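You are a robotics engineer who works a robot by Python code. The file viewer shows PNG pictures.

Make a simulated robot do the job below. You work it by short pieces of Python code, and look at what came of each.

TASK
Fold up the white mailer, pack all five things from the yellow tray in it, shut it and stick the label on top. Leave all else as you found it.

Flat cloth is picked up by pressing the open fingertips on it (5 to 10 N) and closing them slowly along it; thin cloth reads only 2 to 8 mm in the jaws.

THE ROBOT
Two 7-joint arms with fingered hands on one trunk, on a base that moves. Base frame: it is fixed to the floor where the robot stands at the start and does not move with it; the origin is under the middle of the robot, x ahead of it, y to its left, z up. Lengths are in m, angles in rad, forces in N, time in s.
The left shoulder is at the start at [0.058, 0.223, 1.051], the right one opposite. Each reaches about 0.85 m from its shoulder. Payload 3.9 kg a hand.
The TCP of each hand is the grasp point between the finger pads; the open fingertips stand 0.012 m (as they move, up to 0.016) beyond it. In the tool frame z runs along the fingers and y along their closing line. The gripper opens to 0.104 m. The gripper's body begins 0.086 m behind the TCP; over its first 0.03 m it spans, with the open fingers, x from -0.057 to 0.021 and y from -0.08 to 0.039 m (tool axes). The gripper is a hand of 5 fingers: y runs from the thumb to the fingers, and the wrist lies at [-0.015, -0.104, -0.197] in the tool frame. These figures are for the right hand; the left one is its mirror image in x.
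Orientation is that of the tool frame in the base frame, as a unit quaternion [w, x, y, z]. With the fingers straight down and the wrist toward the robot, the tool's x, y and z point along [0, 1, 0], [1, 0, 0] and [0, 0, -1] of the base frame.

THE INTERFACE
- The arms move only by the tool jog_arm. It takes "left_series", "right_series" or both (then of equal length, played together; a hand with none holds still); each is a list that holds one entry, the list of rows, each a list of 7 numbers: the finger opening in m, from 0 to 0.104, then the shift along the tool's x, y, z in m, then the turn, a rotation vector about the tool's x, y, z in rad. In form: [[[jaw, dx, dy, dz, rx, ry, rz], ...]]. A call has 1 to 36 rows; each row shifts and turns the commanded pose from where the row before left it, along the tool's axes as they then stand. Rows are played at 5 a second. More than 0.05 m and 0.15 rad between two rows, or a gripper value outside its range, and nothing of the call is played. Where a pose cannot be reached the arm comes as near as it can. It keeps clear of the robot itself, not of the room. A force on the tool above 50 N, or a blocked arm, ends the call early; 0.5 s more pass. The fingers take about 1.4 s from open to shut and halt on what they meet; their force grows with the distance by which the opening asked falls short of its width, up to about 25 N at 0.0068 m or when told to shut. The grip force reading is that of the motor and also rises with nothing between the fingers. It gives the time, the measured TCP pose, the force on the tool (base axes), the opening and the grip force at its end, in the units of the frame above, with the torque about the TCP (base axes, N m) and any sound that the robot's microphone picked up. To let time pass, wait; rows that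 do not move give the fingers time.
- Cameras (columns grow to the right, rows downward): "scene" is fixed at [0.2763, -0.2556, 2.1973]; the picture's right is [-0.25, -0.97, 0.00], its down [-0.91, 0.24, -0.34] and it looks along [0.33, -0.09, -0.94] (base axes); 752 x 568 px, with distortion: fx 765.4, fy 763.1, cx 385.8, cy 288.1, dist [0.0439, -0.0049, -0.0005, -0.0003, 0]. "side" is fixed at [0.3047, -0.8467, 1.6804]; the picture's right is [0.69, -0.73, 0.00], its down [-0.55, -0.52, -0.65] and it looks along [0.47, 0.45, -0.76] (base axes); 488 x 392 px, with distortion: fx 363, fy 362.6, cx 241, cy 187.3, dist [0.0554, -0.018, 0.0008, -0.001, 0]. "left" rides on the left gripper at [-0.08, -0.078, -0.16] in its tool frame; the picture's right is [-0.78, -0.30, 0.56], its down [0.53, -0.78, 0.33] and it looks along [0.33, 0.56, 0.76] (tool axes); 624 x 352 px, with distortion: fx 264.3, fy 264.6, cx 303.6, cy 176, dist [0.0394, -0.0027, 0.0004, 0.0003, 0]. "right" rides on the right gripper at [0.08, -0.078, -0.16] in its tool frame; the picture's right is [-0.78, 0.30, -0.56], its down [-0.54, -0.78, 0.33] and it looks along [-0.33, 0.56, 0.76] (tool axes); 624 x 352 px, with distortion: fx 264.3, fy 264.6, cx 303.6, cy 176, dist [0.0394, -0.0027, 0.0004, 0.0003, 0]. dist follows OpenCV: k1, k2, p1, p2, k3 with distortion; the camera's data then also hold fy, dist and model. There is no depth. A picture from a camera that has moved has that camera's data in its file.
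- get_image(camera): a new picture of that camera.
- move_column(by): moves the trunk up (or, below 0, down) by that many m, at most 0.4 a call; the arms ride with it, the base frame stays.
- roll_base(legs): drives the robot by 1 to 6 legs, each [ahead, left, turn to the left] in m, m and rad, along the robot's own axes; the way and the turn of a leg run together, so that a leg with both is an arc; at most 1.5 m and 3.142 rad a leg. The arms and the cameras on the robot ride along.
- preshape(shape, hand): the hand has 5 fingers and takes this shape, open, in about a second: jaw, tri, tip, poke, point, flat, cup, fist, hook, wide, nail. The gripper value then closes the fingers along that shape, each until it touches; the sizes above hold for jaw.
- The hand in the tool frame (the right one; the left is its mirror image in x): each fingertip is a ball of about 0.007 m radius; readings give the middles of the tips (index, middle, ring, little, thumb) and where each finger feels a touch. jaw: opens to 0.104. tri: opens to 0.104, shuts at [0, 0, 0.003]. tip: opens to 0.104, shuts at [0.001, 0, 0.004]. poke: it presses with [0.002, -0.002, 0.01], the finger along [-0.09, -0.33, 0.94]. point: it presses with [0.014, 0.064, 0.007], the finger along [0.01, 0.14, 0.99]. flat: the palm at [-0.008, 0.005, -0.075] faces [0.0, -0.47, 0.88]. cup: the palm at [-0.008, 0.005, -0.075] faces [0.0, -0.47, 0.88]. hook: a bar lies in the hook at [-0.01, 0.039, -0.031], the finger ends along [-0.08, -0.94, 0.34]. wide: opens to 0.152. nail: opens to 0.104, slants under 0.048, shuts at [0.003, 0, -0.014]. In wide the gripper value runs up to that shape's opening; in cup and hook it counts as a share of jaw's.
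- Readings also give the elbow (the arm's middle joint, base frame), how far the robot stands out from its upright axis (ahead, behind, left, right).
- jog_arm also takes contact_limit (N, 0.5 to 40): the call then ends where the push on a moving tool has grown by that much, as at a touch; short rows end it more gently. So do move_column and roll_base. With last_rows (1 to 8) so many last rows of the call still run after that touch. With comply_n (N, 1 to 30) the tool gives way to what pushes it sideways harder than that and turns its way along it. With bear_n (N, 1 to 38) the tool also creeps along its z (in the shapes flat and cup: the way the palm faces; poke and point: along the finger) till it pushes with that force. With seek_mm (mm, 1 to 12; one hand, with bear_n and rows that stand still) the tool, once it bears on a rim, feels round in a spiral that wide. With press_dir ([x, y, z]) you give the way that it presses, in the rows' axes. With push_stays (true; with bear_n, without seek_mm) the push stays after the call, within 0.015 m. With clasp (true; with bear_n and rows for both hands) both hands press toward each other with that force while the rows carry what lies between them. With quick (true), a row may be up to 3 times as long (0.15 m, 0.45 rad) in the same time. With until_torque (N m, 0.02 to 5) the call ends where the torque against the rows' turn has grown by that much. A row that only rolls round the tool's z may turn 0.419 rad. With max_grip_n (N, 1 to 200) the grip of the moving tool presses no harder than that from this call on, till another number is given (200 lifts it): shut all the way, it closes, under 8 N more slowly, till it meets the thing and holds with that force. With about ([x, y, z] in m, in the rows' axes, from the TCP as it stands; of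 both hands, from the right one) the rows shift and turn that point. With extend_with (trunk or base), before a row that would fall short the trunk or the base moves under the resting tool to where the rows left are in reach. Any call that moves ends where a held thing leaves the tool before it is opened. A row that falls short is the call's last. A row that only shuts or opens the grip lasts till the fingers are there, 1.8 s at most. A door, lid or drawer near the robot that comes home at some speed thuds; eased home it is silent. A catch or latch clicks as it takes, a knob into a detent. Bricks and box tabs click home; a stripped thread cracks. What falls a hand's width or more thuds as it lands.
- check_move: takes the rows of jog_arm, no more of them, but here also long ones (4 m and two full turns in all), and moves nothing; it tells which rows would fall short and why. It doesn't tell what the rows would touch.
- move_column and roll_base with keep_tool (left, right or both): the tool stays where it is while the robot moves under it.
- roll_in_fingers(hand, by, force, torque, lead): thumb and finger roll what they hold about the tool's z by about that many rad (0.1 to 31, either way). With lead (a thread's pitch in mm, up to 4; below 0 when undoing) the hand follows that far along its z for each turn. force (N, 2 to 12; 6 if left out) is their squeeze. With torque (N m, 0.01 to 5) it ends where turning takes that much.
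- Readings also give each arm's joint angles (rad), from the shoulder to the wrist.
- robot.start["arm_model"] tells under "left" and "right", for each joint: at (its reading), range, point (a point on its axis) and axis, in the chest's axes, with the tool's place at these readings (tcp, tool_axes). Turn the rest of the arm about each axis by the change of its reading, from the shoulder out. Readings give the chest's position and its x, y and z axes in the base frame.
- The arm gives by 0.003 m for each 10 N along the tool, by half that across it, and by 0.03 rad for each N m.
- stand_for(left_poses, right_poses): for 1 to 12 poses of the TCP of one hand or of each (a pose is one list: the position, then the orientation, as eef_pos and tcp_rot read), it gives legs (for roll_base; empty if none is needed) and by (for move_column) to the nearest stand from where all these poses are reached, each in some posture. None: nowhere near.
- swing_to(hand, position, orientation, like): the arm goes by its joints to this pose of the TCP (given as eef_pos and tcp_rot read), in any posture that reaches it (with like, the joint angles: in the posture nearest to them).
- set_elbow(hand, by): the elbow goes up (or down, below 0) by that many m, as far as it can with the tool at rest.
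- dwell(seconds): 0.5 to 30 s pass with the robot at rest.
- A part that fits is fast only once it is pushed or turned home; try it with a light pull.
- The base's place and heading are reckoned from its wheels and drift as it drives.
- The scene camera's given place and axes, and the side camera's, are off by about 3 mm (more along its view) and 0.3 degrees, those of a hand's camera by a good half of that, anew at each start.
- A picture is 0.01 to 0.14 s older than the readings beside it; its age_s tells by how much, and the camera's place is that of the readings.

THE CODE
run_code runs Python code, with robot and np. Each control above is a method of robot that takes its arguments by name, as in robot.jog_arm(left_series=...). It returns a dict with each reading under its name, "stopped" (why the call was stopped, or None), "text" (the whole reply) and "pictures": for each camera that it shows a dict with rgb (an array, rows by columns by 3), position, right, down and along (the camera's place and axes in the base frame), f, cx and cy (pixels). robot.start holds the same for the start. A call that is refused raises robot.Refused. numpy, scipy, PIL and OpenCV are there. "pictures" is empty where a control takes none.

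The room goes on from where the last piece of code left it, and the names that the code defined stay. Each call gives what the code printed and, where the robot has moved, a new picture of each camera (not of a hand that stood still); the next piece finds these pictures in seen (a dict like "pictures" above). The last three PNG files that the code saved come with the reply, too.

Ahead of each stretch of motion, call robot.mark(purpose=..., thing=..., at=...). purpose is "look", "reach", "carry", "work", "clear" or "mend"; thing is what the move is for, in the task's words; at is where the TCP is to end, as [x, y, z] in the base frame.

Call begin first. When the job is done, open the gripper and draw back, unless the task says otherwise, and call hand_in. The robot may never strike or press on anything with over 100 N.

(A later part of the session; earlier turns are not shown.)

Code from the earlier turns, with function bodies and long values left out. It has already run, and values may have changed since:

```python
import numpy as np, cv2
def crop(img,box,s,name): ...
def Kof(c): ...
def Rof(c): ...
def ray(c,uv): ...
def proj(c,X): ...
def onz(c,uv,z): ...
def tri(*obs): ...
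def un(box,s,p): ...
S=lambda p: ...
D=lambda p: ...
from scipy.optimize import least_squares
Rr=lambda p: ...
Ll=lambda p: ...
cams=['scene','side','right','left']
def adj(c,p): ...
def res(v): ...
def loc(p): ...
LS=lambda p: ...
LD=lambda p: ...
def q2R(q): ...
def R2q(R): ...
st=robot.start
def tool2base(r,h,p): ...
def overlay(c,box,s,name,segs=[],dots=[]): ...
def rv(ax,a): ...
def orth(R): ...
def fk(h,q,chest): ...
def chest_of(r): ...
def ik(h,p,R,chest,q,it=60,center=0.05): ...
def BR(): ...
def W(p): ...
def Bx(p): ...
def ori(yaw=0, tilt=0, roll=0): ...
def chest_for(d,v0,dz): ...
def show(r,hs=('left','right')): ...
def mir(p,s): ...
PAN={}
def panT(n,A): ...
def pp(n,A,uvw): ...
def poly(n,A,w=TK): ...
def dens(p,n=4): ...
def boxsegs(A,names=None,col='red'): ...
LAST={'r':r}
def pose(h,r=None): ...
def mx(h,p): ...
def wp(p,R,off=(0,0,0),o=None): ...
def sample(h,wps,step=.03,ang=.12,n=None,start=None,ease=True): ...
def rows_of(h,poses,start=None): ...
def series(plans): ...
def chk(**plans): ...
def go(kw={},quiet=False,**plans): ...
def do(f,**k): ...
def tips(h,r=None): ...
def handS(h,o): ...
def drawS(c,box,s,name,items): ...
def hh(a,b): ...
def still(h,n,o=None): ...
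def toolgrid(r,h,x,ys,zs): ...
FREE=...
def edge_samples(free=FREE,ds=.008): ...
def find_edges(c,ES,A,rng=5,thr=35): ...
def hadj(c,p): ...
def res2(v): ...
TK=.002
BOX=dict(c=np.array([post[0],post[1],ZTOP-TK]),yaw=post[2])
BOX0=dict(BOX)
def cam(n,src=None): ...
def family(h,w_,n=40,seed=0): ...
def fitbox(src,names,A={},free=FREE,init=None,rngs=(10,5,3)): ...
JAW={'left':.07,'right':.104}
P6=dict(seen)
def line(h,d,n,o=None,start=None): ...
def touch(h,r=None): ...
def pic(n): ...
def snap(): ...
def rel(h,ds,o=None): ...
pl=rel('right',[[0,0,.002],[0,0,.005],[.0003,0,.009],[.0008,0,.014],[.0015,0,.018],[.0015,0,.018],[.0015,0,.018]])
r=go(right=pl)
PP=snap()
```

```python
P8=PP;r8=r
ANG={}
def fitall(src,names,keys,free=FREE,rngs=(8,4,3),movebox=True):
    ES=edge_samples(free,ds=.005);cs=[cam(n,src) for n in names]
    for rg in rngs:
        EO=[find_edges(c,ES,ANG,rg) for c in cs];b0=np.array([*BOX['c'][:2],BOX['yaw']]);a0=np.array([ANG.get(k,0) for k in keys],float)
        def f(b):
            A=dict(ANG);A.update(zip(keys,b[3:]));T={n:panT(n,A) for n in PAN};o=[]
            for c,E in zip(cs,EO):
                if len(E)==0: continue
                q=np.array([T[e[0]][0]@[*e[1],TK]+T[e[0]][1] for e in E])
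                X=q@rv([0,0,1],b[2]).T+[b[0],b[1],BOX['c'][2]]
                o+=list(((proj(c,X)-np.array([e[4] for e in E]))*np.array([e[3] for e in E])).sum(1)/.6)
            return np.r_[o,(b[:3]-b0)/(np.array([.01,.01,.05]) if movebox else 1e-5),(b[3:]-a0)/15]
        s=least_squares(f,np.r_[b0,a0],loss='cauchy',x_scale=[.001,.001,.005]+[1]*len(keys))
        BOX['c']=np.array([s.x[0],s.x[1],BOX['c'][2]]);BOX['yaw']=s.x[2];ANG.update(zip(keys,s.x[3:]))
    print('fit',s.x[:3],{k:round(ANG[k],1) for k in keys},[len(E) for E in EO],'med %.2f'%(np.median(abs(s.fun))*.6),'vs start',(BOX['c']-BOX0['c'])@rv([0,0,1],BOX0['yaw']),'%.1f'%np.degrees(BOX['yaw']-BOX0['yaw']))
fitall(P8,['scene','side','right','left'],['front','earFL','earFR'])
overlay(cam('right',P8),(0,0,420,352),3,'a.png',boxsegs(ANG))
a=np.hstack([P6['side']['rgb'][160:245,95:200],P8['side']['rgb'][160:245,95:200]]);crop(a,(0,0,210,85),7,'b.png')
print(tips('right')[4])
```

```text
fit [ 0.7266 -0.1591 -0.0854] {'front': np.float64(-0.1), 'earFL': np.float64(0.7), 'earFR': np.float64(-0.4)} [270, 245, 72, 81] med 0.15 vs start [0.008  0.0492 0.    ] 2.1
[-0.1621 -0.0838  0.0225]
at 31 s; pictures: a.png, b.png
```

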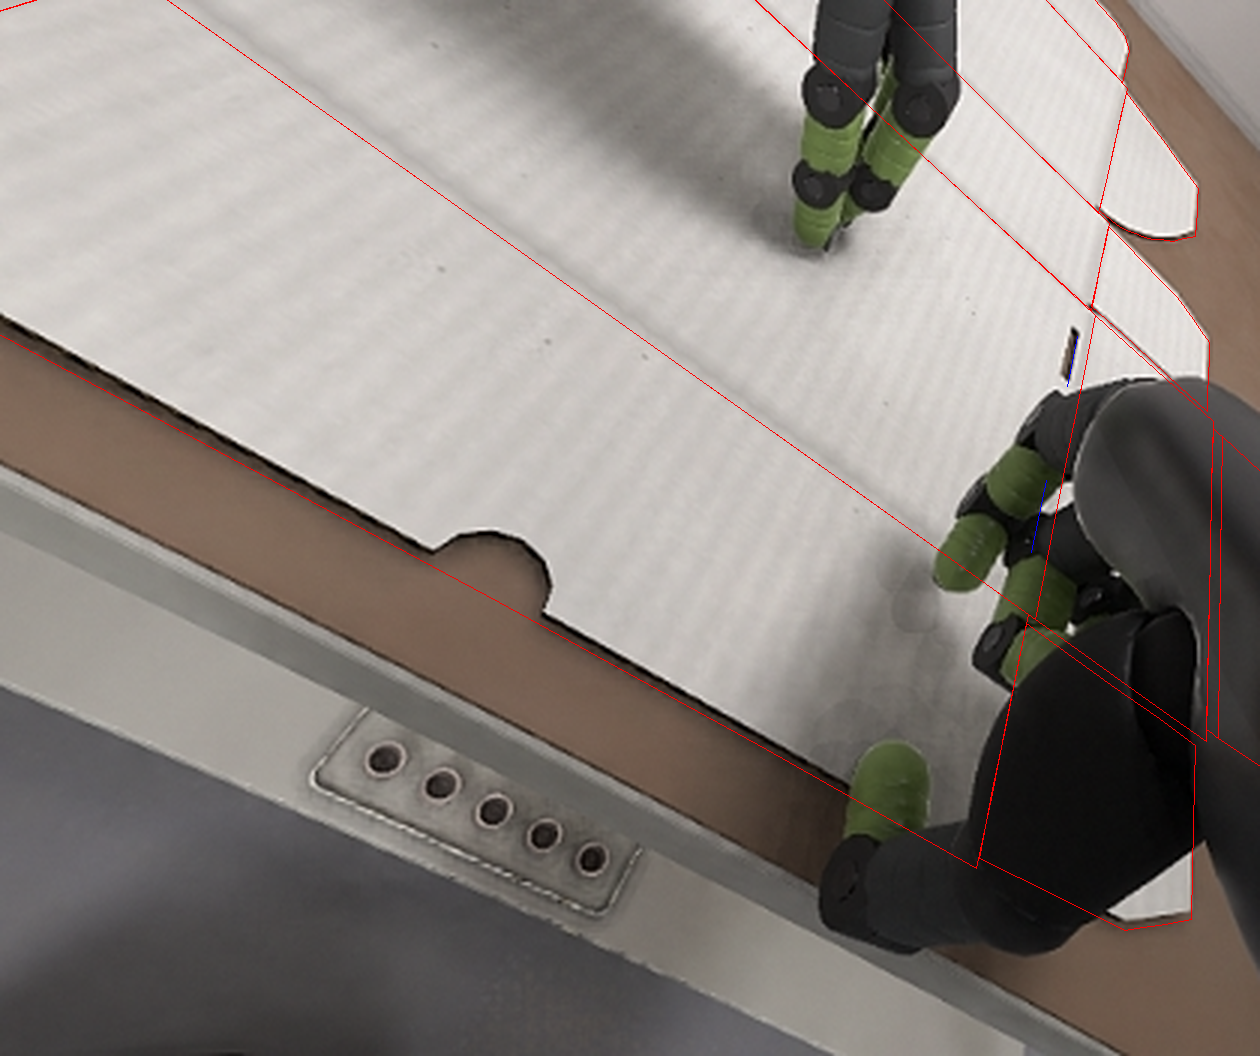

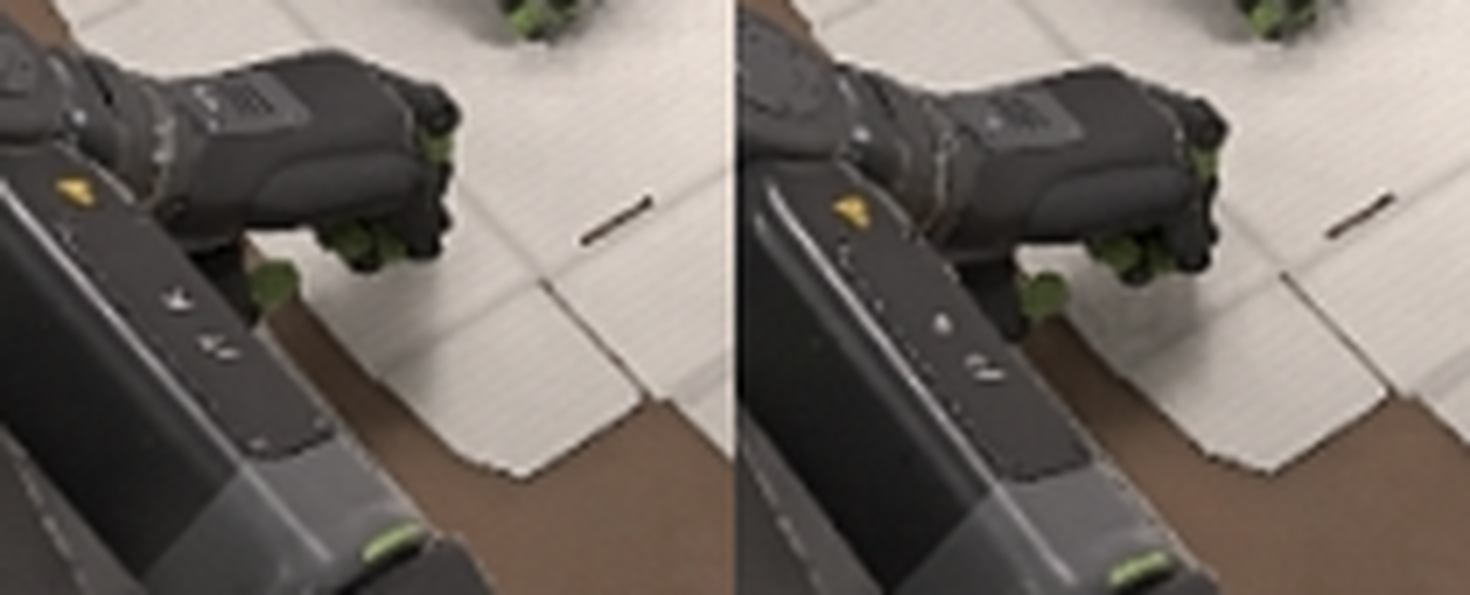

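```python
ANG={}
BOXc=dict(BOX)
T0=rv([0,0,1],BOX0['yaw'])
BOXt=dict(c=BOX0['c']+T0@[-.036,-.045,0],yaw=BOX0['yaw']+np.radians(1.5))
BOX=dict(BOXt)
c=cam('right',P8)
for p in((0,462),(400,668),(815,882)): print('edge',Bx(onz(c,un((0,0),3,p),.8794)))
THN=np.array([.0015,-.030,-.015])
Rw=[wp([-.135,-.045,.032],ori(10,15),THN,o=.046),wp([-.152,-.075,.012],ori(20,30),THN,o=.046),wp([-.148,-.085,-.014],ori(22,36),THN,o=.046)]
print('now',tips('right')[[0,4]])
pr=sample('right',Rw,step=.015,ang=.07,n=12)
print(np.round([Bx(p+R@THN) for p,R,o in pr],3));print('index',Bx(pr[-1][0]+pr[-1][1]@[0,.03,-.014]))
BOX=dict(BOXc)
p,R=pose('left');RL=ori(-90,1.5,15)
print('wrist dir',RL@[0,0,-1],[(RL@t)[2] for t in np.array(st['left_fingertips'])])
pl=sample('left',[(p+[0,0,.008],R,.104),wp([.008,.05,.024],RL),wp([.008,.05,.0155],RL)],step=.01,ang=.05,n=12)
x=chk(left=pl,right=pr);print(np.round([hh(a,b) for a,b in zip(pl,pr)],3))
```

```text
edge [-0.1294  0.1585 -0.0015]
edge [-0.1304  0.0978 -0.0015]
edge [-0.1304  0.0068 -0.0015]
now [[-0.0608  0.0085  0.0267]
 [-0.1147  0.0075  0.0225]]
[[-0.12   0.     0.024]
 [-0.123 -0.013  0.028]
 [-0.128 -0.027  0.031]
 [-0.133 -0.039  0.032]
 [-0.137 -0.048  0.031]
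 [-0.142 -0.055  0.028]
 [-0.147 -0.061  0.025]
 [-0.15  -0.067  0.02 ]
 [-0.152 -0.072  0.015]
 [-0.151 -0.078  0.006]
 [-0.149 -0.083 -0.007]
 [-0.148 -0.085 -0.014]]
index [-0.1019 -0.068   0.0205]
wrist dir [-0.2587  0.0262  0.9656] [np.float64(-0.003358078967869269), np.float64(0.00045814821322944725), np.float64(0.008754536053990982), np.float64(0.03132767067823034), np.float64(-0.003375679917497187)]
every row is in reach
left fingertips at the last pose, as now bent (base frame): [[0.728, -0.166, 0.887], [0.744, -0.168, 0.89], [0.76, -0.17, 0.898], [0.77, -0.169, 0.92], [0.745, -0.049, 0.889]]
right fingertips at the last pose, as now bent (base frame): [[0.562, -0.305, 0.9], [0.522, -0.327, 0.909], [0.52, -0.344, 0.914], [0.519, -0.356, 0.919], [0.519, -0.317, 0.869]]
[0.092 0.103 0.116 0.129 0.14  0.15  0.16  0.168 0.175 0.179 0.183 0.184]
at 31 s; pictures: scene, side
```

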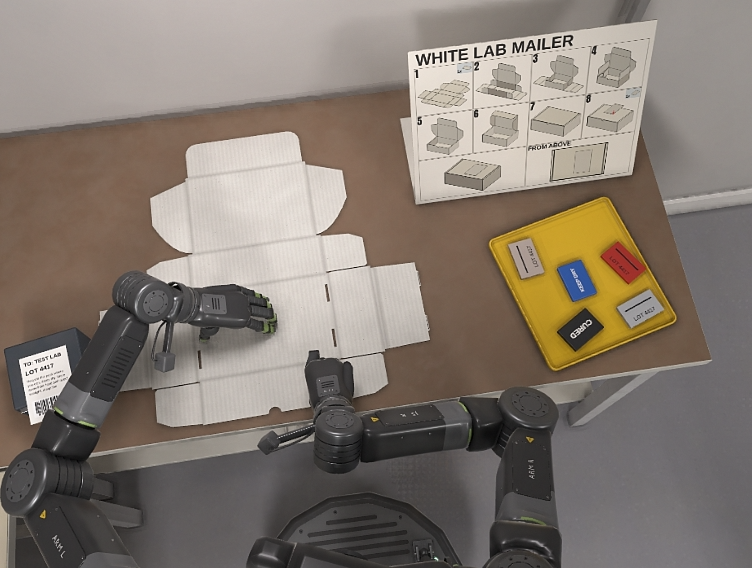

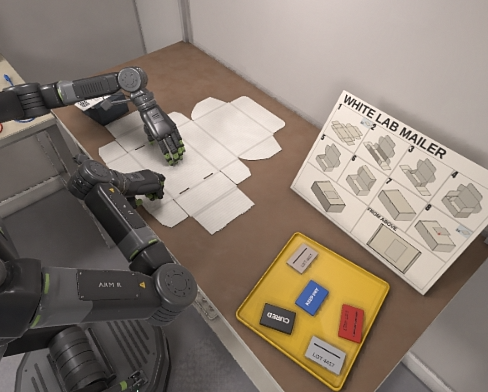

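```python
robot.mark(purpose='reach',thing='white mailer',at=list(map(float,pl[-1][0])))
r=go(left=pl,right=pr)
def pdir(h,d=(0,0,-1)): return list(map(float,pose(h)[1].T@BR()@np.array(d,float)))
r=do('jog_arm',left_series=[still('left',6)],bear_n=6,press_dir=pdir('left'));show(r);print(tips('left'),touch('left'),r['left_fingertips'])
```

```text
left miss mm [-3.3  0.6 -4.4] deg 1.3
right miss mm [ 0.4 -1.2  1.8] deg 0.1
t 34.4 stopped: None
left box [0.0047 0.0506 0.0111] F [-0.3  1.5  2.3] w 0.1034 g 0.2 q [ 0.92  0.71 -0.88  1.61  1.44 -1.18 -0.98]
right box [-0.1646 -0.1665 -0.0067] F [-0.4 -0.2  0.7] w 0.0454 g 0.1 q [ 0.65  0.91 -1.56  2.38 -0.65 -1.09  1.5 ]
  | left_touch: [[-0.0067, 0.0578, 0.0088], -, -, -, -]
  | left joints allow a turn about the tool's z of: [2.443, -2.967]
  | right joints allow a turn about the tool's z of: [1.92, -1.745]
t 36.1 stopped: None
left box [0.0051 0.0509 0.0108] F [-0.2  1.   5.2] w 0.0945 g 0.0 q [ 0.92  0.71 -0.88  1.6   1.44 -1.17 -0.99]
right box [-0.1645 -0.1664 -0.007 ] F [0.2 0.8 0.8] w 0.0454 g 0.0 q [ 0.65  0.91 -1.56  2.38 -0.65 -1.09  1.5 ]
  | left_mean force: [-0.04, 1.2, 5.19]
  | left_touch: [[-0.0077, 0.0612, 0.008], [0.0066, 0.0618, 0.0115], -, -, [-0.0015, -0.0604, 0.008]]
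  | right_mean force: [-0.13, 0.15, 0.05]
  | left joints allow a turn about the tool's z of: [2.443, -2.967]
[[-0.0006 -0.0086  0.0082]
 [ 0.0161 -0.0089  0.0098]
 [ 0.0309 -0.0067  0.0185]
 [ 0.0414 -0.0061  0.0405]
 [ 0.0061  0.1106  0.0098]] [(0, array([-0.001 , -0.0103,  0.0016])), (1, array([ 0.0137, -0.0111,  0.0018])), (4, array([0.0062, 0.1112, 0.0022]))] [[-0.0057, 0.0595, 0.0017], [0.0109, 0.0597, 0.0043], [0.0274, 0.0574, -0.0004], [0.0431, 0.0568, -0.0191], [0.0003, -0.0597, 0.0006]]
at 36 s; pictures: scene, right, left, side
```

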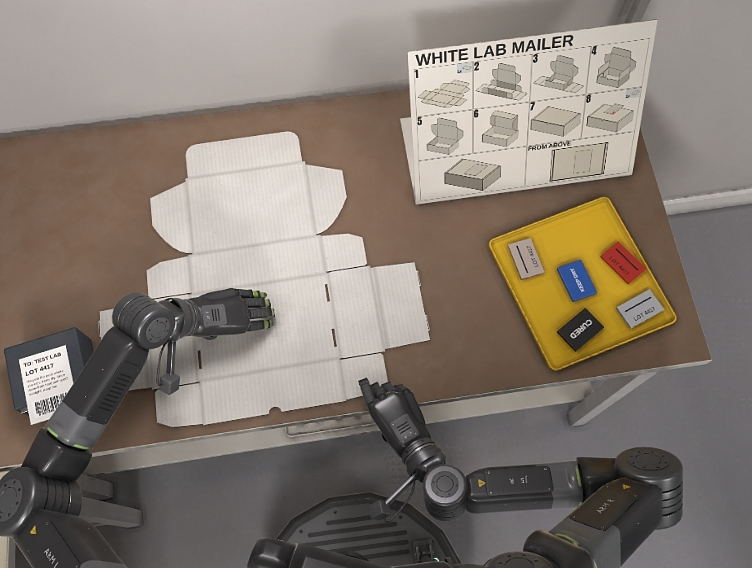

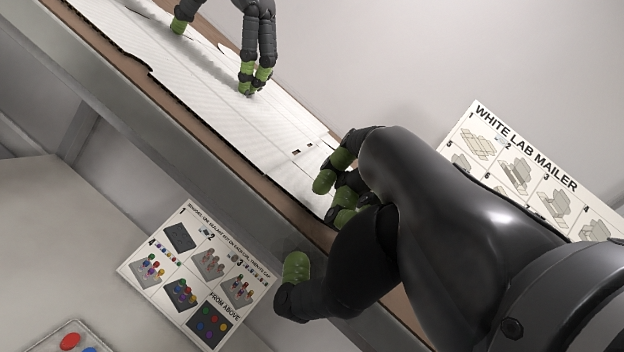

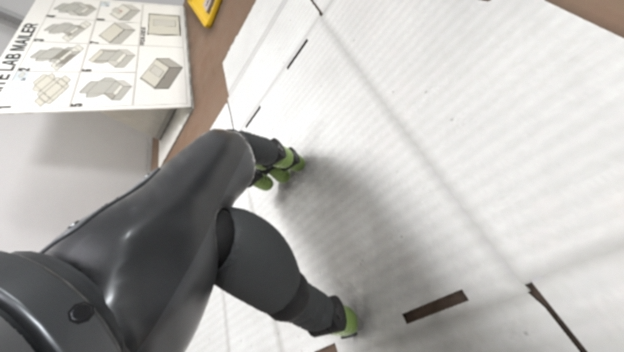

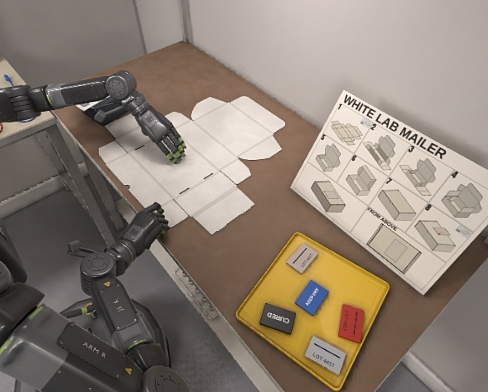

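```python
p,R=pose('left'); d=BOXt['c']-BOX['c']
pl=[(p+d*a,R,.104) for a in(.03,.09,.18,.28,.39,.5,.61,.72,.82,.91,.97,1,1,1)]
robot.mark(purpose='work',thing='white mailer',at=list(map(float,p+d)))
r=go(dict(bear_n=6,push_stays=True,press_dir=pdir('left')),left=pl);print(tips('left'))
```

```text
left miss mm [0.8 0.6 0.1] deg 0.4
t 39.5 stopped: None
left box [-0.0416 -0.041   0.0109] F [0.9 0.7 4.6] w 0.0956 g 0.0 q [ 0.91  0.58 -0.96  1.78  1.22 -1.16 -0.68]
right box [-0.1642 -0.1666 -0.0071] F [-0.1 -0.2  0. ] w 0.0454 g 0.1 q [ 0.65  0.91 -1.56  2.38 -0.65 -1.09  1.5 ]
  | left_mean force: [1.24, 1.36, 5.53]
  | left_still pressing with: 6
  | left_touch: [[-0.0086, 0.0607, 0.0075], [0.0069, 0.0621, 0.0104], -, -, [-0.0022, -0.06, 0.0082]]
  | right_mean force: [-0.01, 0.08, 0.12]
  | left joints allow a turn about the tool's z of: [2.793, -2.443]
[[-0.0468 -0.1016  0.008 ]
 [-0.0302 -0.1008  0.01  ]
 [-0.0154 -0.0985  0.0187]
 [-0.005  -0.0977  0.0408]
 [-0.0409  0.0187  0.0099]]
at 40 s; pictures: scene, left, side
```

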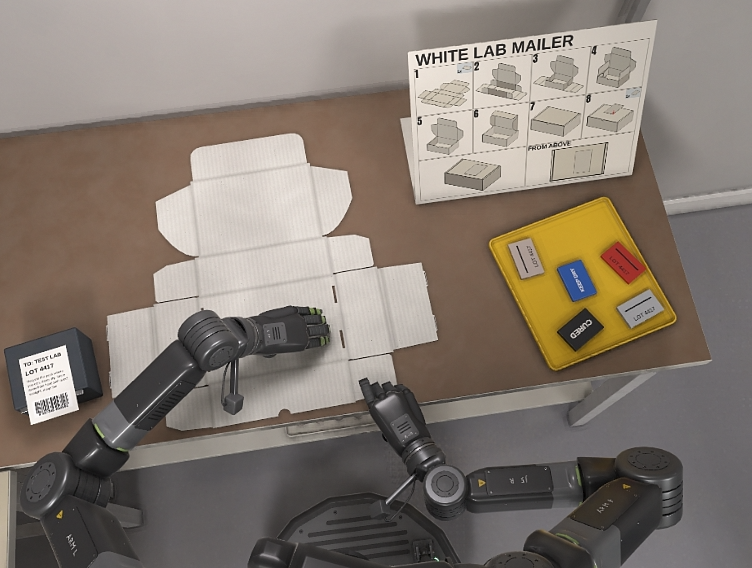

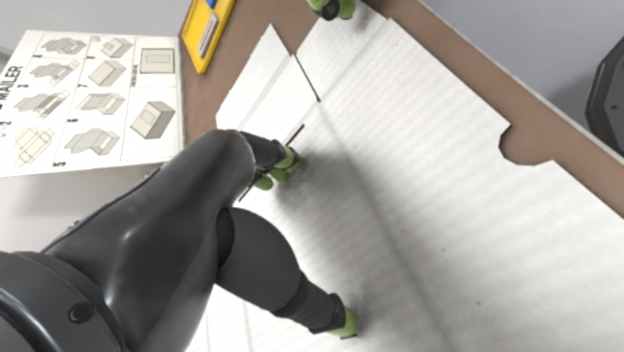

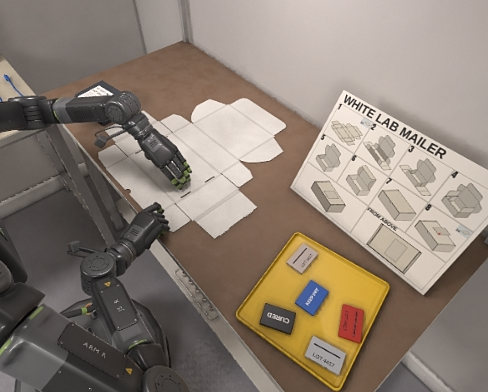

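```python
P9=snap();r9=r
print(r['left_wrist_torque'],r['left_contact_force'],r['left_fingertips'])
fitbox(P9,['scene','side','left'],init=(-.005,-.014,.035))
fitall(P9,['scene','side','left','right'],[],rngs=(3,))
def table_edge():
    return Bx(BOX0['c']+np.array([[-.1747,.2065,0],[-.166,-.3024,0]])@T0.T)
print(table_edge(),tips('left')[[0,4]],tips('right')[[0,4]])
overlay(cam('scene',P9),(80,120,470,450),3.5,'a.png',boxsegs(ANG))
crop(P9['right']['rgb'],(100,0,400,260),4,'b.png')
```

```text
[-0.23, -0.04, 0.05] [1.0, 0.6, 4.6] [[-0.0057, 0.0606, 0.002], [0.0109, 0.0597, 0.0043], [0.0274, 0.0574, -0.0004], [0.0431, 0.0568, -0.0191], [0.0003, -0.0597, 0.0006]]
fit [ 0.7188 -0.172  -0.0717] [179, 177, 43] med 0.13061617424741492 vs start [0.0019 0.0354 0.    ] 2.888182432085345
fit [ 0.7189 -0.172  -0.0717] {} [280, 276, 64, 88] med 0.15 vs start [0.0019 0.0355 0.    ] 2.9
[[-0.1678  0.1797  0.    ]
 [-0.1848 -0.3289  0.    ]] [[-0.0414 -0.0876  0.008 ]
 [-0.0338  0.0326  0.0099]] [[-0.1444 -0.1445  0.0222]
 [-0.1916 -0.1613 -0.0118]]
at 40 s; pictures: a.png, b.png
```

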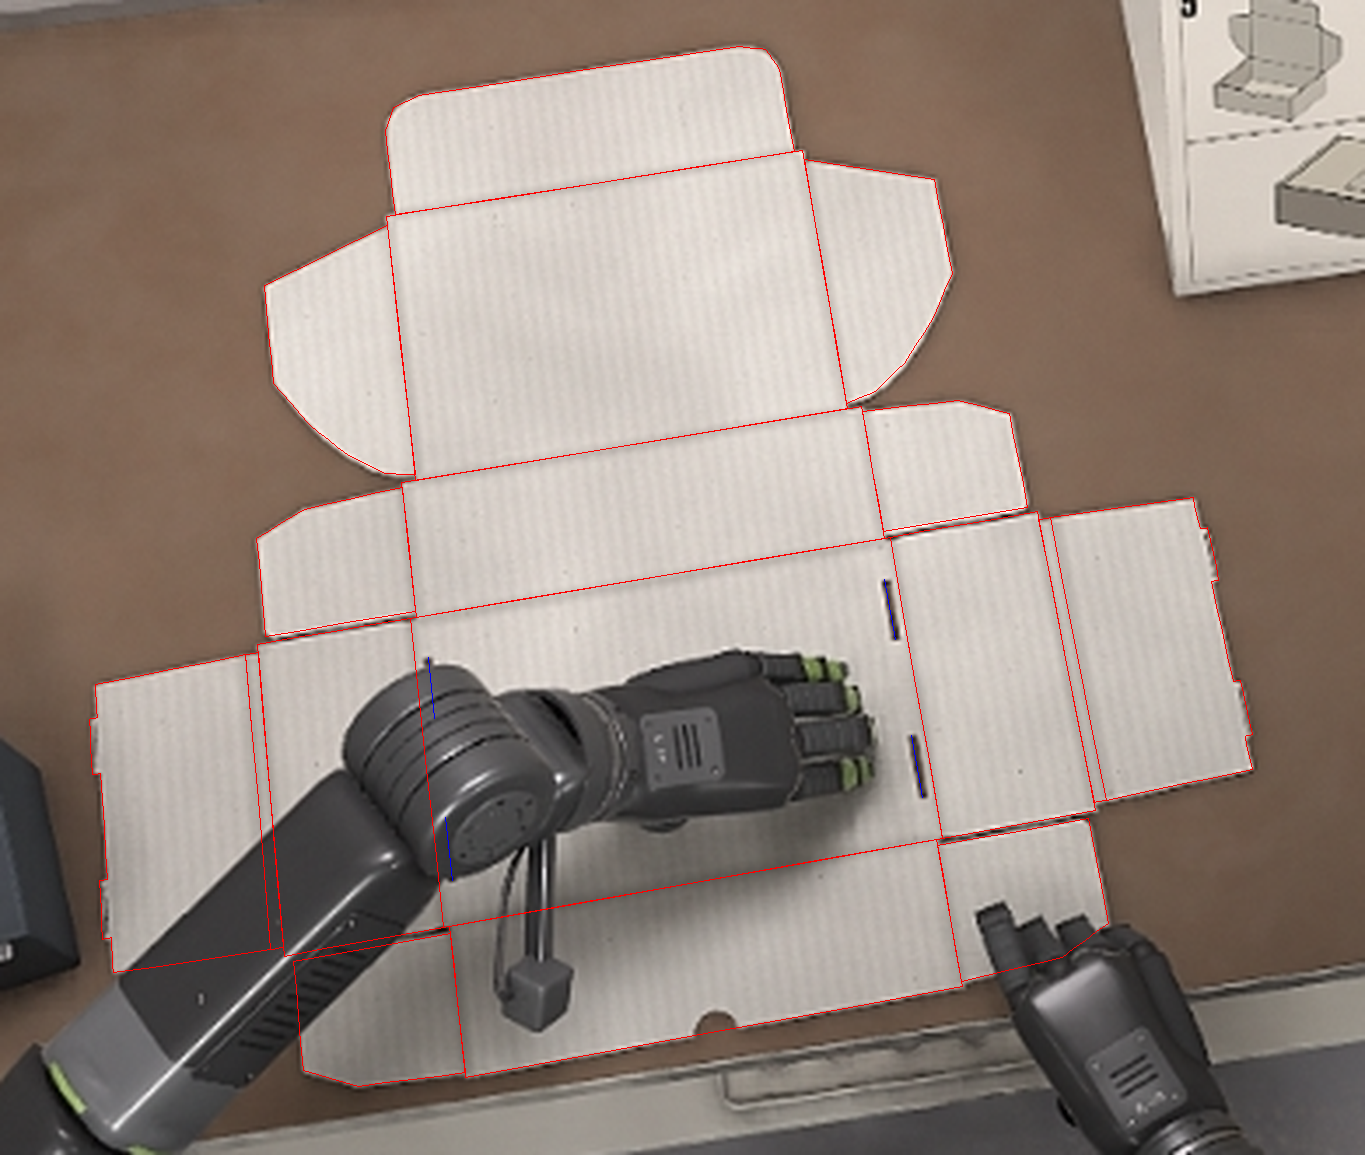

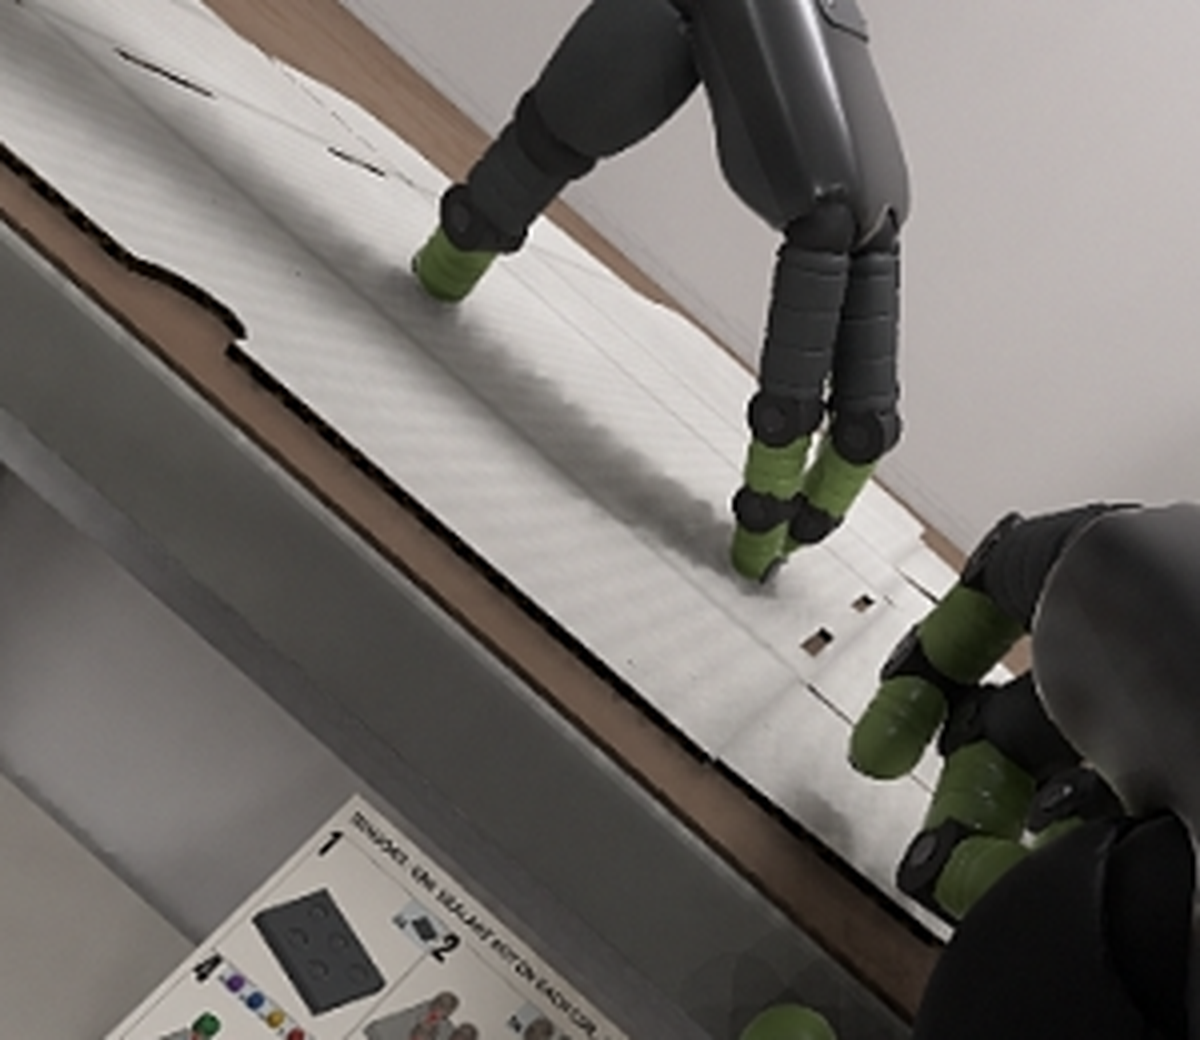

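```python
p,R=pose('left');RL=ori(-90,0,0)
pl=sample('left',[(p+[0,0,.012],R,.104),wp([.0,.03,.03],ori(-90,0,4)),wp([.005,.05,.022],RL)],step=.025,n=8)
robot.mark(purpose='mend',thing='white mailer',at=list(map(float,pl[-1][0])))
r=go(left=pl,quiet=True)
r=do('preshape',shape='nail',hand='left')
r=do('jog_arm',left_series=[still('left',7)],bear_n=5);show(r);print(tips('left'),touch('left'),r['left_fingertips'],r['left_wrist_torque'])
```

```text
left miss mm [ 1.2 -1.  -3.5] deg 0.7
t 44.9 stopped: None
left box [0.0061 0.048  0.0096] F [0.3 0.5 4.5] w 0.091 g 0.1 q [ 1.    0.58 -0.89  1.4   1.53 -1.37 -0.92]
right box [-0.1605 -0.1502 -0.0085] F [ 0.2 -0.1 -0.3] w 0.0454 g 0.0 q [ 0.65  0.91 -1.56  2.38 -0.65 -1.09  1.5 ]
  | left_mean force: [0.4, 0.1, 1.6]
  | left_touch: [[-0.0007, 0.0585, 0.0069], -, -, -, [-0.0006, -0.0599, 0.008]]
  | right_mean force: [0.15, -0.07, 0.08]
  | left joints allow a turn about the tool's z of: [2.094, -2.269]
[[ 0.0058 -0.0113  0.0074]
 [ 0.0148  0.0523  0.0566]
 [ 0.0322  0.0542  0.0649]
 [ 0.0422  0.0552  0.0716]
 [ 0.0062  0.108   0.0098]] [(0, array([ 0.0054, -0.0104,  0.0024])), (4, array([0.0055, 0.108 , 0.002 ]))] [[-0.0003, 0.0593, 0.0019], [0.0085, -0.0045, -0.047], [0.0259, -0.0065, -0.0554], [0.0358, -0.0075, -0.0621], [0.0001, -0.06, 0.0002]] [-0.1, -0.01, 0.03]
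at 45 s; pictures: scene, left, side
```

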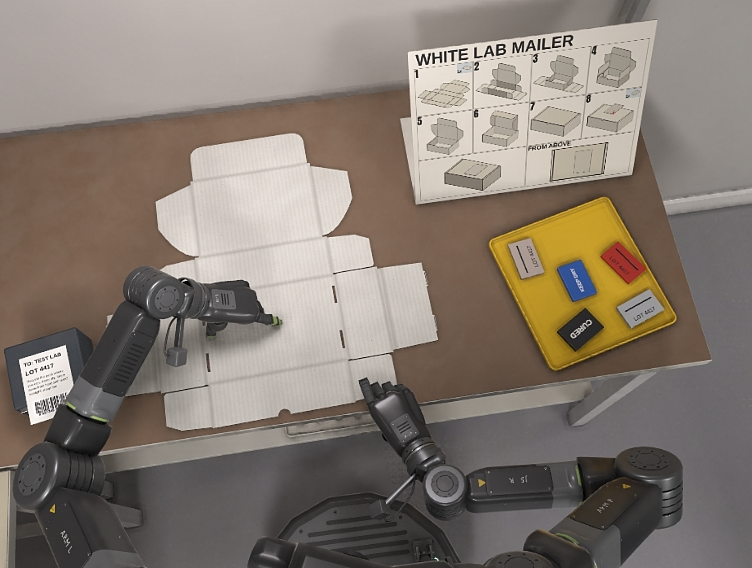

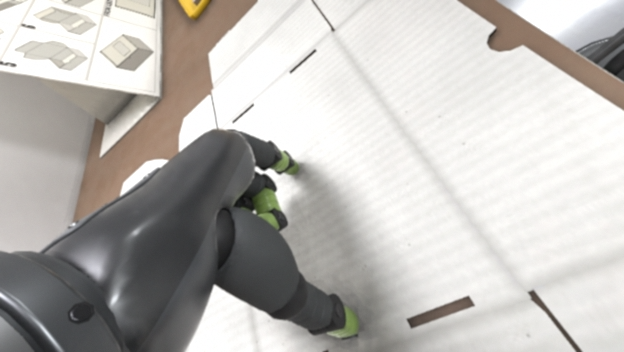

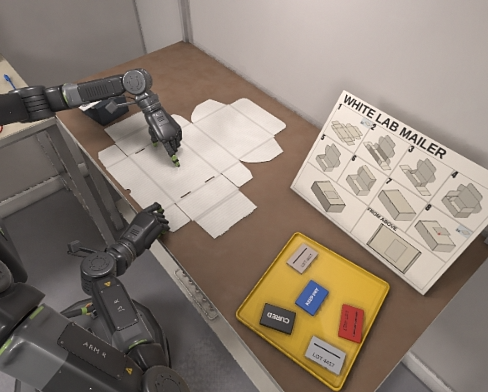

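```python
def carry_box(h,Bto,fr=(.03,.09,.18,.28,.39,.5,.61,.72,.82,.91,.97,1,1,1)):
    p,R=pose(h);out=[]
    for a in fr:
        Rz=rv([0,0,1],(Bto['yaw']-BOX['yaw'])*a);out.append((BOX['c']+(Bto['c']-BOX['c'])*a+Rz@(p-BOX['c']),Rz@R,JAW[h]))
    return out
pl=carry_box('left',BOXt)
robot.mark(purpose='work',thing='white mailer',at=list(map(float,pl[-1][0])))
r=go(dict(bear_n=5,push_stays=True),left=pl);print(tips('left')[[0,4]],r['left_wrist_torque'])
```

```text
left miss mm [1.1 1.1 2.9] deg 0.6
t 48.3 stopped: None
left box [-0.0335 -0.0295  0.0125] F [0.8 1.3 4.8] w 0.0899 g 0.1 q [ 0.98  0.49 -0.94  1.55  1.43 -1.33 -0.72]
right box [-0.1607 -0.1503 -0.0083] F [-0.3 -0.2 -1. ] w 0.0454 g 0.0 q [ 0.65  0.91 -1.56  2.38 -0.65 -1.09  1.5 ]
  | left_mean force: [0.71, 1.76, 4.41]
  | left_still pressing with: 5
  | left_touch: [[-0.0028, 0.0534, 0.0112], -, -, -, -]
  | right_mean force: [-0.08, 0.25, -0.07]
  | left joints allow a turn about the tool's z of: [2.443, -2.094]
[[-0.0348 -0.0777  0.0089]
 [-0.0318  0.0293  0.01  ]] [-0.29, 0.02, 0.06]
at 48 s; pictures: scene, left, side
```

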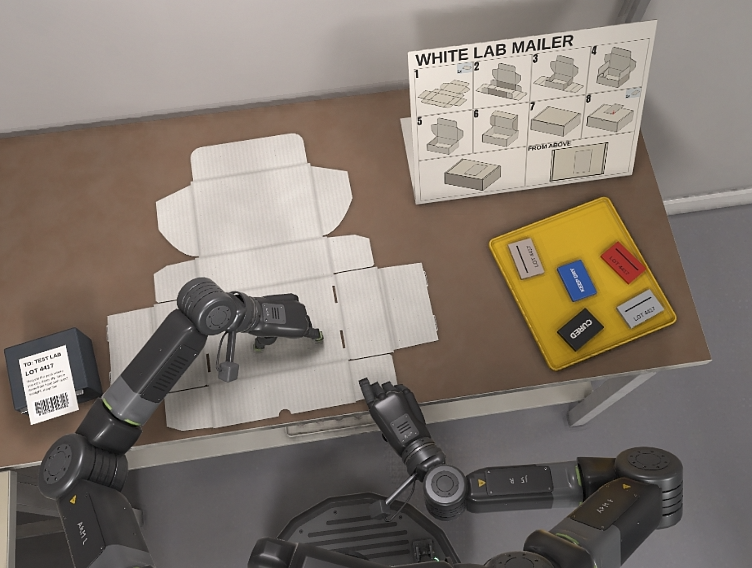

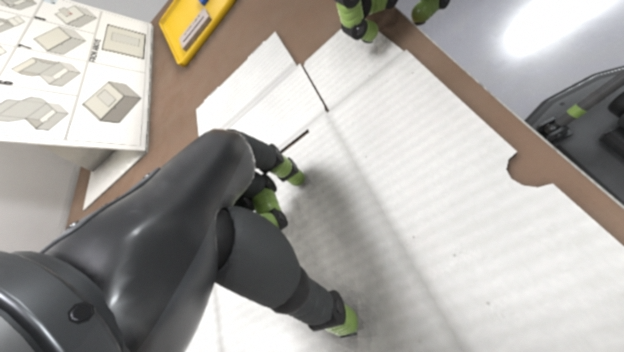

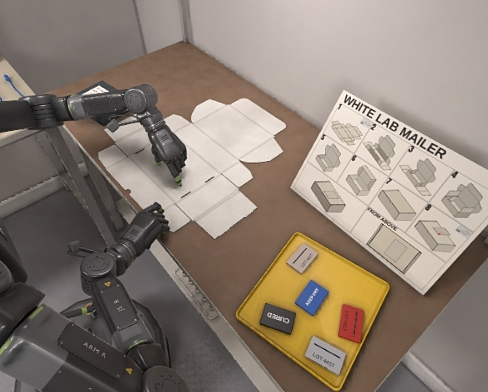

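```python
P10=snap();fitall(P10,['scene','side','left','right'],[],rngs=(4,3))
tot=0;cm=np.zeros(2);sec=[]
for n in PAN:
    o=np.array(PAN[n][3]);x,y=o.T;x1,y1=np.roll(x,-1),np.roll(y,-1);cr=x*y1-x1*y;A_=cr.sum()/2
    c_=np.array([((x+x1)*cr).sum(),((y+y1)*cr).sum()])/(6*A_);tot+=abs(A_);cm+=abs(A_)*c_
print('area',tot,'centre',cm/tot,'wanted shift',Bx(BOXt['c']),np.degrees(BOXt['yaw']-BOX['yaw']))
sg=boxsegs(ANG,['earBL','dustL','back','lid'])
for cc in((.161,.138),(.170,.165)):
    sg.append((W([[cc[0]+.005*np.cos(a),cc[1]+.005*np.sin(a),TK] for a in np.linspace(0,6.3,20)]),'blue'))
overlay(cam('scene',P10),(145,215,225,295),12,'a.png',sg)
```

```text
fit [ 0.7183 -0.1726 -0.071 ] {} [292, 280, 71, 93] med 0.18 vs start [0.0015 0.0348 0.    ] 2.9
area 0.21962108 centre [0.0824 0.    ] wanted shift [-0.0415 -0.0778  0.    ] -1.4331345563048523
at 50 s; pictures: a.png
```

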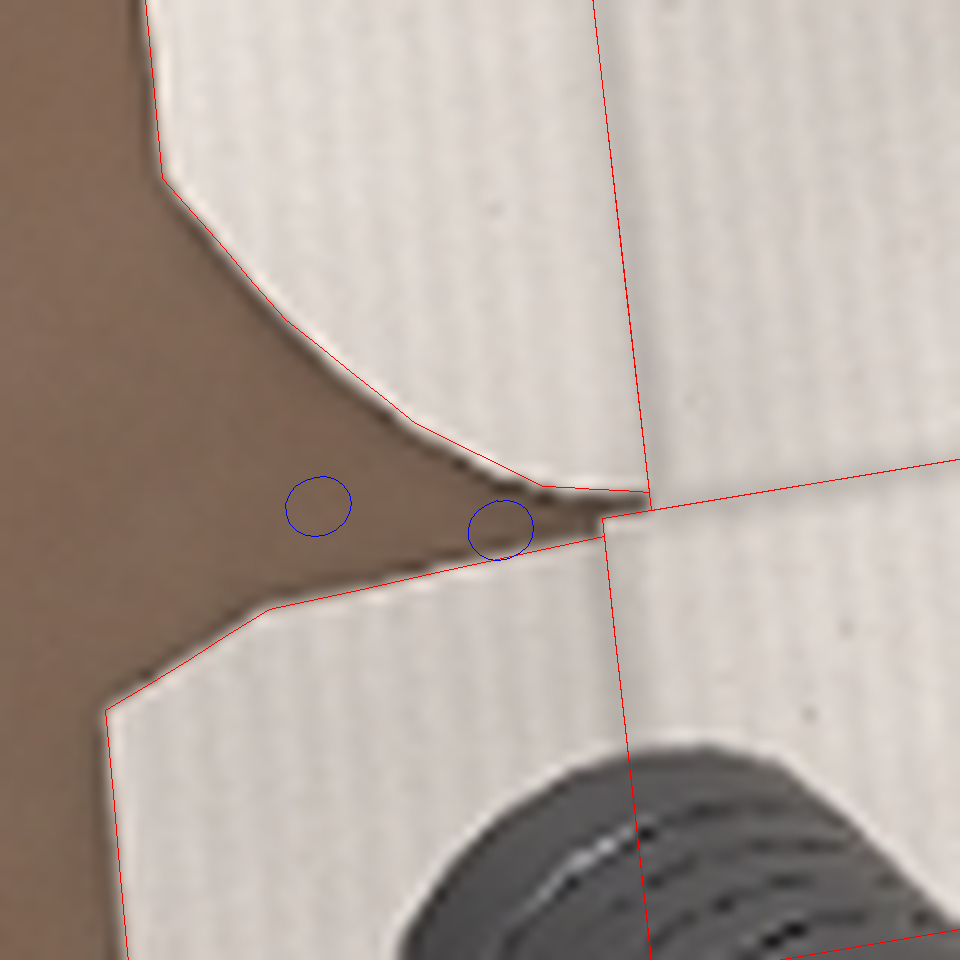

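```python
IXL=np.array([-.0002,.0576,.0026]);RL=ori(-40,-5)
p,R=pose('left')
pl=sample('left',[(p+[0,0,.015],R,.104),wp([.10,.09,.045],ori(-55,-3),IXL),wp([.167,.162,.016],RL,IXL)],step=.03)
x=chk(left=pl)
robot.mark(purpose='reach',thing='white mailer',at=list(map(float,pl[-1][0])))
r=go(left=pl,quiet=True)
r=go(dict(contact_limit=1.5),left=line('left',[0,0,-.016],8));print(tips('left')[[0,4]],touch('left'))
```

```text
every row is in reach
left fingertips at the last pose, as now bent (base frame): [[0.891, -0.018, 0.895], [0.862, 0.022, 0.951], [0.872, 0.035, 0.959], [0.879, 0.043, 0.967], [0.813, 0.057, 0.907]]
left miss mm [-1.1 -0.8 -2.2] deg 0.4
left miss mm [0.8 0.8 7.1] deg 0.1
t 57.7 stopped: stopped in row 8 (left hand): the force on the tool changed by as much as was asked; the commanded pose now lies on the row's line, as far along as the tool got
left box [0.1231 0.1988 0.0125] F [ 0.7 -0.1  0.6] w 0.094 g 0.0 q [ 1.06  0.66 -0.8   1.12  1.22 -1.21 -0.41]
right box [-0.1599 -0.1493 -0.0085] F [-0.1  0.8  0.1] w 0.0454 g 0.0 q [ 0.65  0.91 -1.56  2.38 -0.65 -1.09  1.5 ]
  | left_touch: [[-0.0003, 0.0592, 0.0082], -, -, -, -]
  | left joints allow a turn about the tool's z of: [0.698, -2.443]
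  | stopped in row 8 (left hand): the force on the tool changed by as much as was asked; the commanded pose now lies on the row's line, as far along as the tool got
[[0.1672 0.162  0.0057]
 [0.0784 0.237  0.0156]] [(0, array([ 0.1673,  0.161 , -0.0011]))]
at 58 s; pictures: scene, left, side
```

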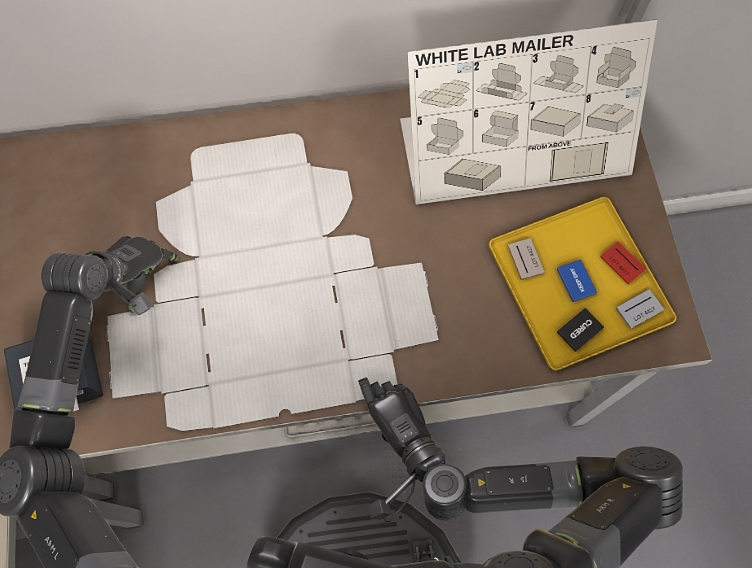

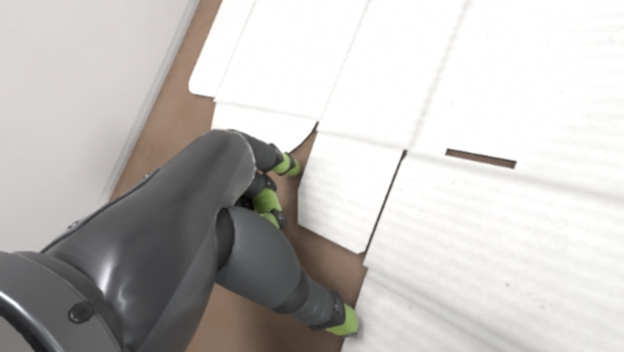

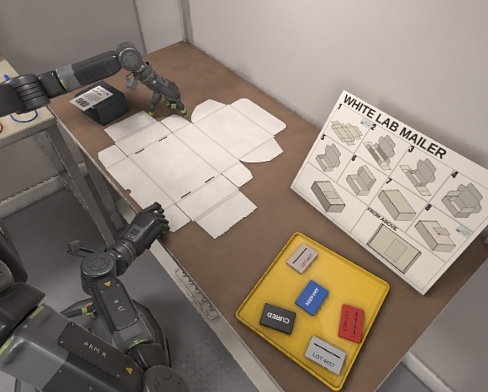

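```python
d1=np.array([-.006,-.023,0]);d2=np.array([-.0425,-.079,0])
pl=rel('left',[d1*a for a in(.2,.5,.8,1)]+[d1+d2*a for a in(.05,.12,.21,.31,.42,.53,.64,.75,.85,.93,.98,1,1)])
robot.mark(purpose='work',thing='white mailer',at=list(map(float,pl[-1][0])))
r=go(left=pl);print(tips('left')[[0,4]],touch('left'))
```

```text
left miss mm [ 1.8 -2.2  1.2] deg 0.8
t 61.6 stopped: None
left box [0.0764 0.0946 0.0137] F [-0.3  2.8  6.1] w 0.0918 g 0.2 q [ 0.99  0.61 -0.85  1.45  1.05 -1.24 -0.04]
right box [-0.1598 -0.1498 -0.0081] F [ 0.3  0.3 -0.6] w 0.0461 g 0.0 q [ 0.65  0.91 -1.56  2.38 -0.65 -1.09  1.5 ]
  | left_touch: [[-0.0021, 0.0532, 0.0086], -, -, -, -]
  | right_touch: [-, -, -, -, [-0.0065, -0.0401, -0.0369]]
  | left joints allow a turn about the tool's z of: [1.222, -2.618]
[[0.1142 0.063  0.0058]
 [0.0315 0.1326 0.0161]] [(0, array([0.1152, 0.0594, 0.0009]))]
at 62 s; pictures: scene, left, side
```

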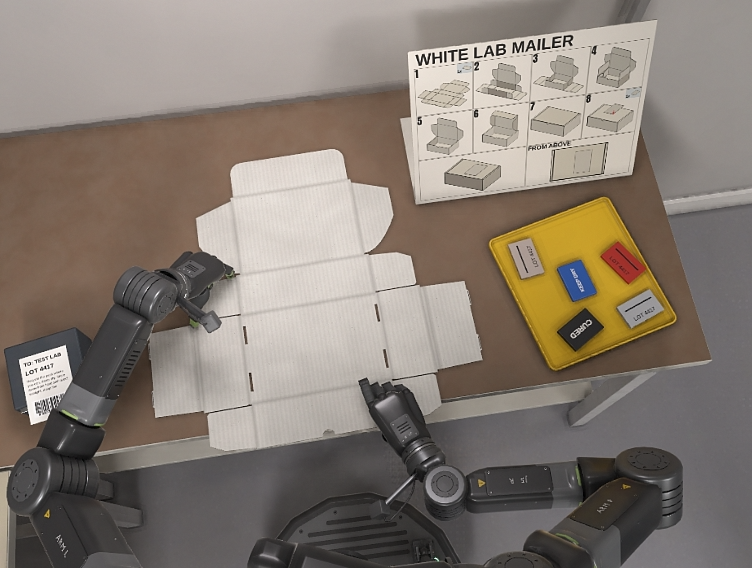

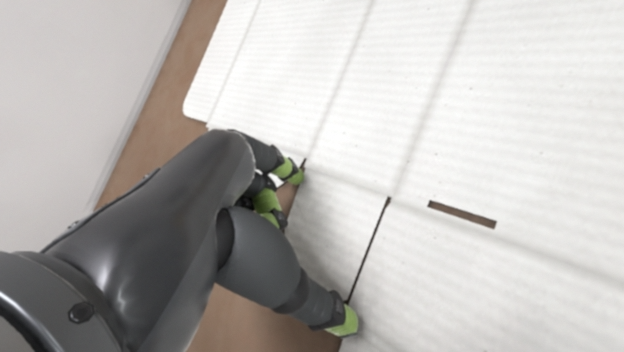

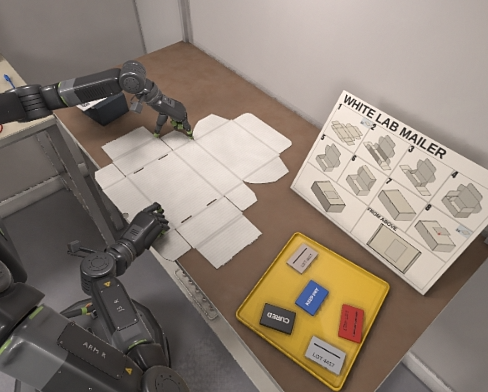

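```python
P11=snap();BOX=dict(BOXt);fitall(P11,['scene','side','left'],[],rngs=(10,6,3))
print('table edge',table_edge(),'R tips',tips('right')[[0,4]],touch('right'))
p,R=pose('left');RL=ori(-90,0.8)
pl=sample('left',[(p+[0,0,.014],R,.104),wp([.03,.09,.035],ori(-75,0)),wp([.0,.05,.017],RL)],step=.025)
robot.mark(purpose='reach',thing='base of the white mailer',at=list(map(float,pl[-1][0])))
r=go(left=pl,quiet=True)
r=do('jog_arm',left_series=[still('left',6)],bear_n=8,push_stays=True);show(r);print(tips('left')[[0,4]],touch('left'),r['left_wrist_torque'])
P12=snap();fitall(P12,['scene','side','left'],[],rngs=(4,3));print('R tips',tips('right')[[0,4]],touch('right'))
overlay(cam('right',P12),(100,0,420,340),4,'a.png',boxsegs(ANG,['front','base','earFR']))
```

```text
fit [ 0.6655 -0.2401 -0.078 ] {} [212, 225, 38] med 0.13 vs start [-0.0428 -0.0387  0.    ] 2.5
table edge [[-0.121   0.2507  0.    ]
 [-0.1347 -0.2581  0.    ]] R tips [[-0.0961 -0.073   0.0212]
 [-0.1435 -0.0908 -0.0137]] [(4, array([-0.1596, -0.1049, -0.0018]))]
left miss mm [-4.5  1.8 -3. ] deg 0.8
t 68.2 stopped: None
left box [-0.0047  0.0505  0.0095] F [0.6 0.4 7.4] w 0.0984 g 0.0 q [ 0.93  0.53 -0.92  1.64  1.41 -1.33 -0.67]
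right box [-0.1114 -0.08   -0.0081] F [ 0.  -0.1 -0.4] w 0.0461 g 0.0 q [ 0.65  0.91 -1.56  2.38 -0.65 -1.09  1.5 ]
  | left_mean force: [-0.15, 0.24, 5.31]
  | left_still pressing with: 8
  | left_touch: [[0.0002, 0.0588, 0.0066], -, -, -, [0.0, -0.0599, 0.0073]]
  | right_mean force: [0.03, 0.1, 0.34]
  | left joints allow a turn about the tool's z of: [2.443, -1.92]
[[-0.0049 -0.0086  0.0073]
 [-0.0047  0.1109  0.0086]] [(0, array([-0.0047, -0.0084,  0.0033])), (4, array([-0.0047,  0.1103,  0.0018]))] [0.21, -0.03, 0.02]
fit [ 0.6652 -0.2402 -0.0688] {} [219, 239, 69] med 0.14 vs start [-0.0431 -0.0388  0.    ] 3.1
R tips [[-0.0966 -0.0724  0.0212]
 [-0.1431 -0.0893 -0.0149]] None
at 68 s; pictures: scene, left, side, a.png
```

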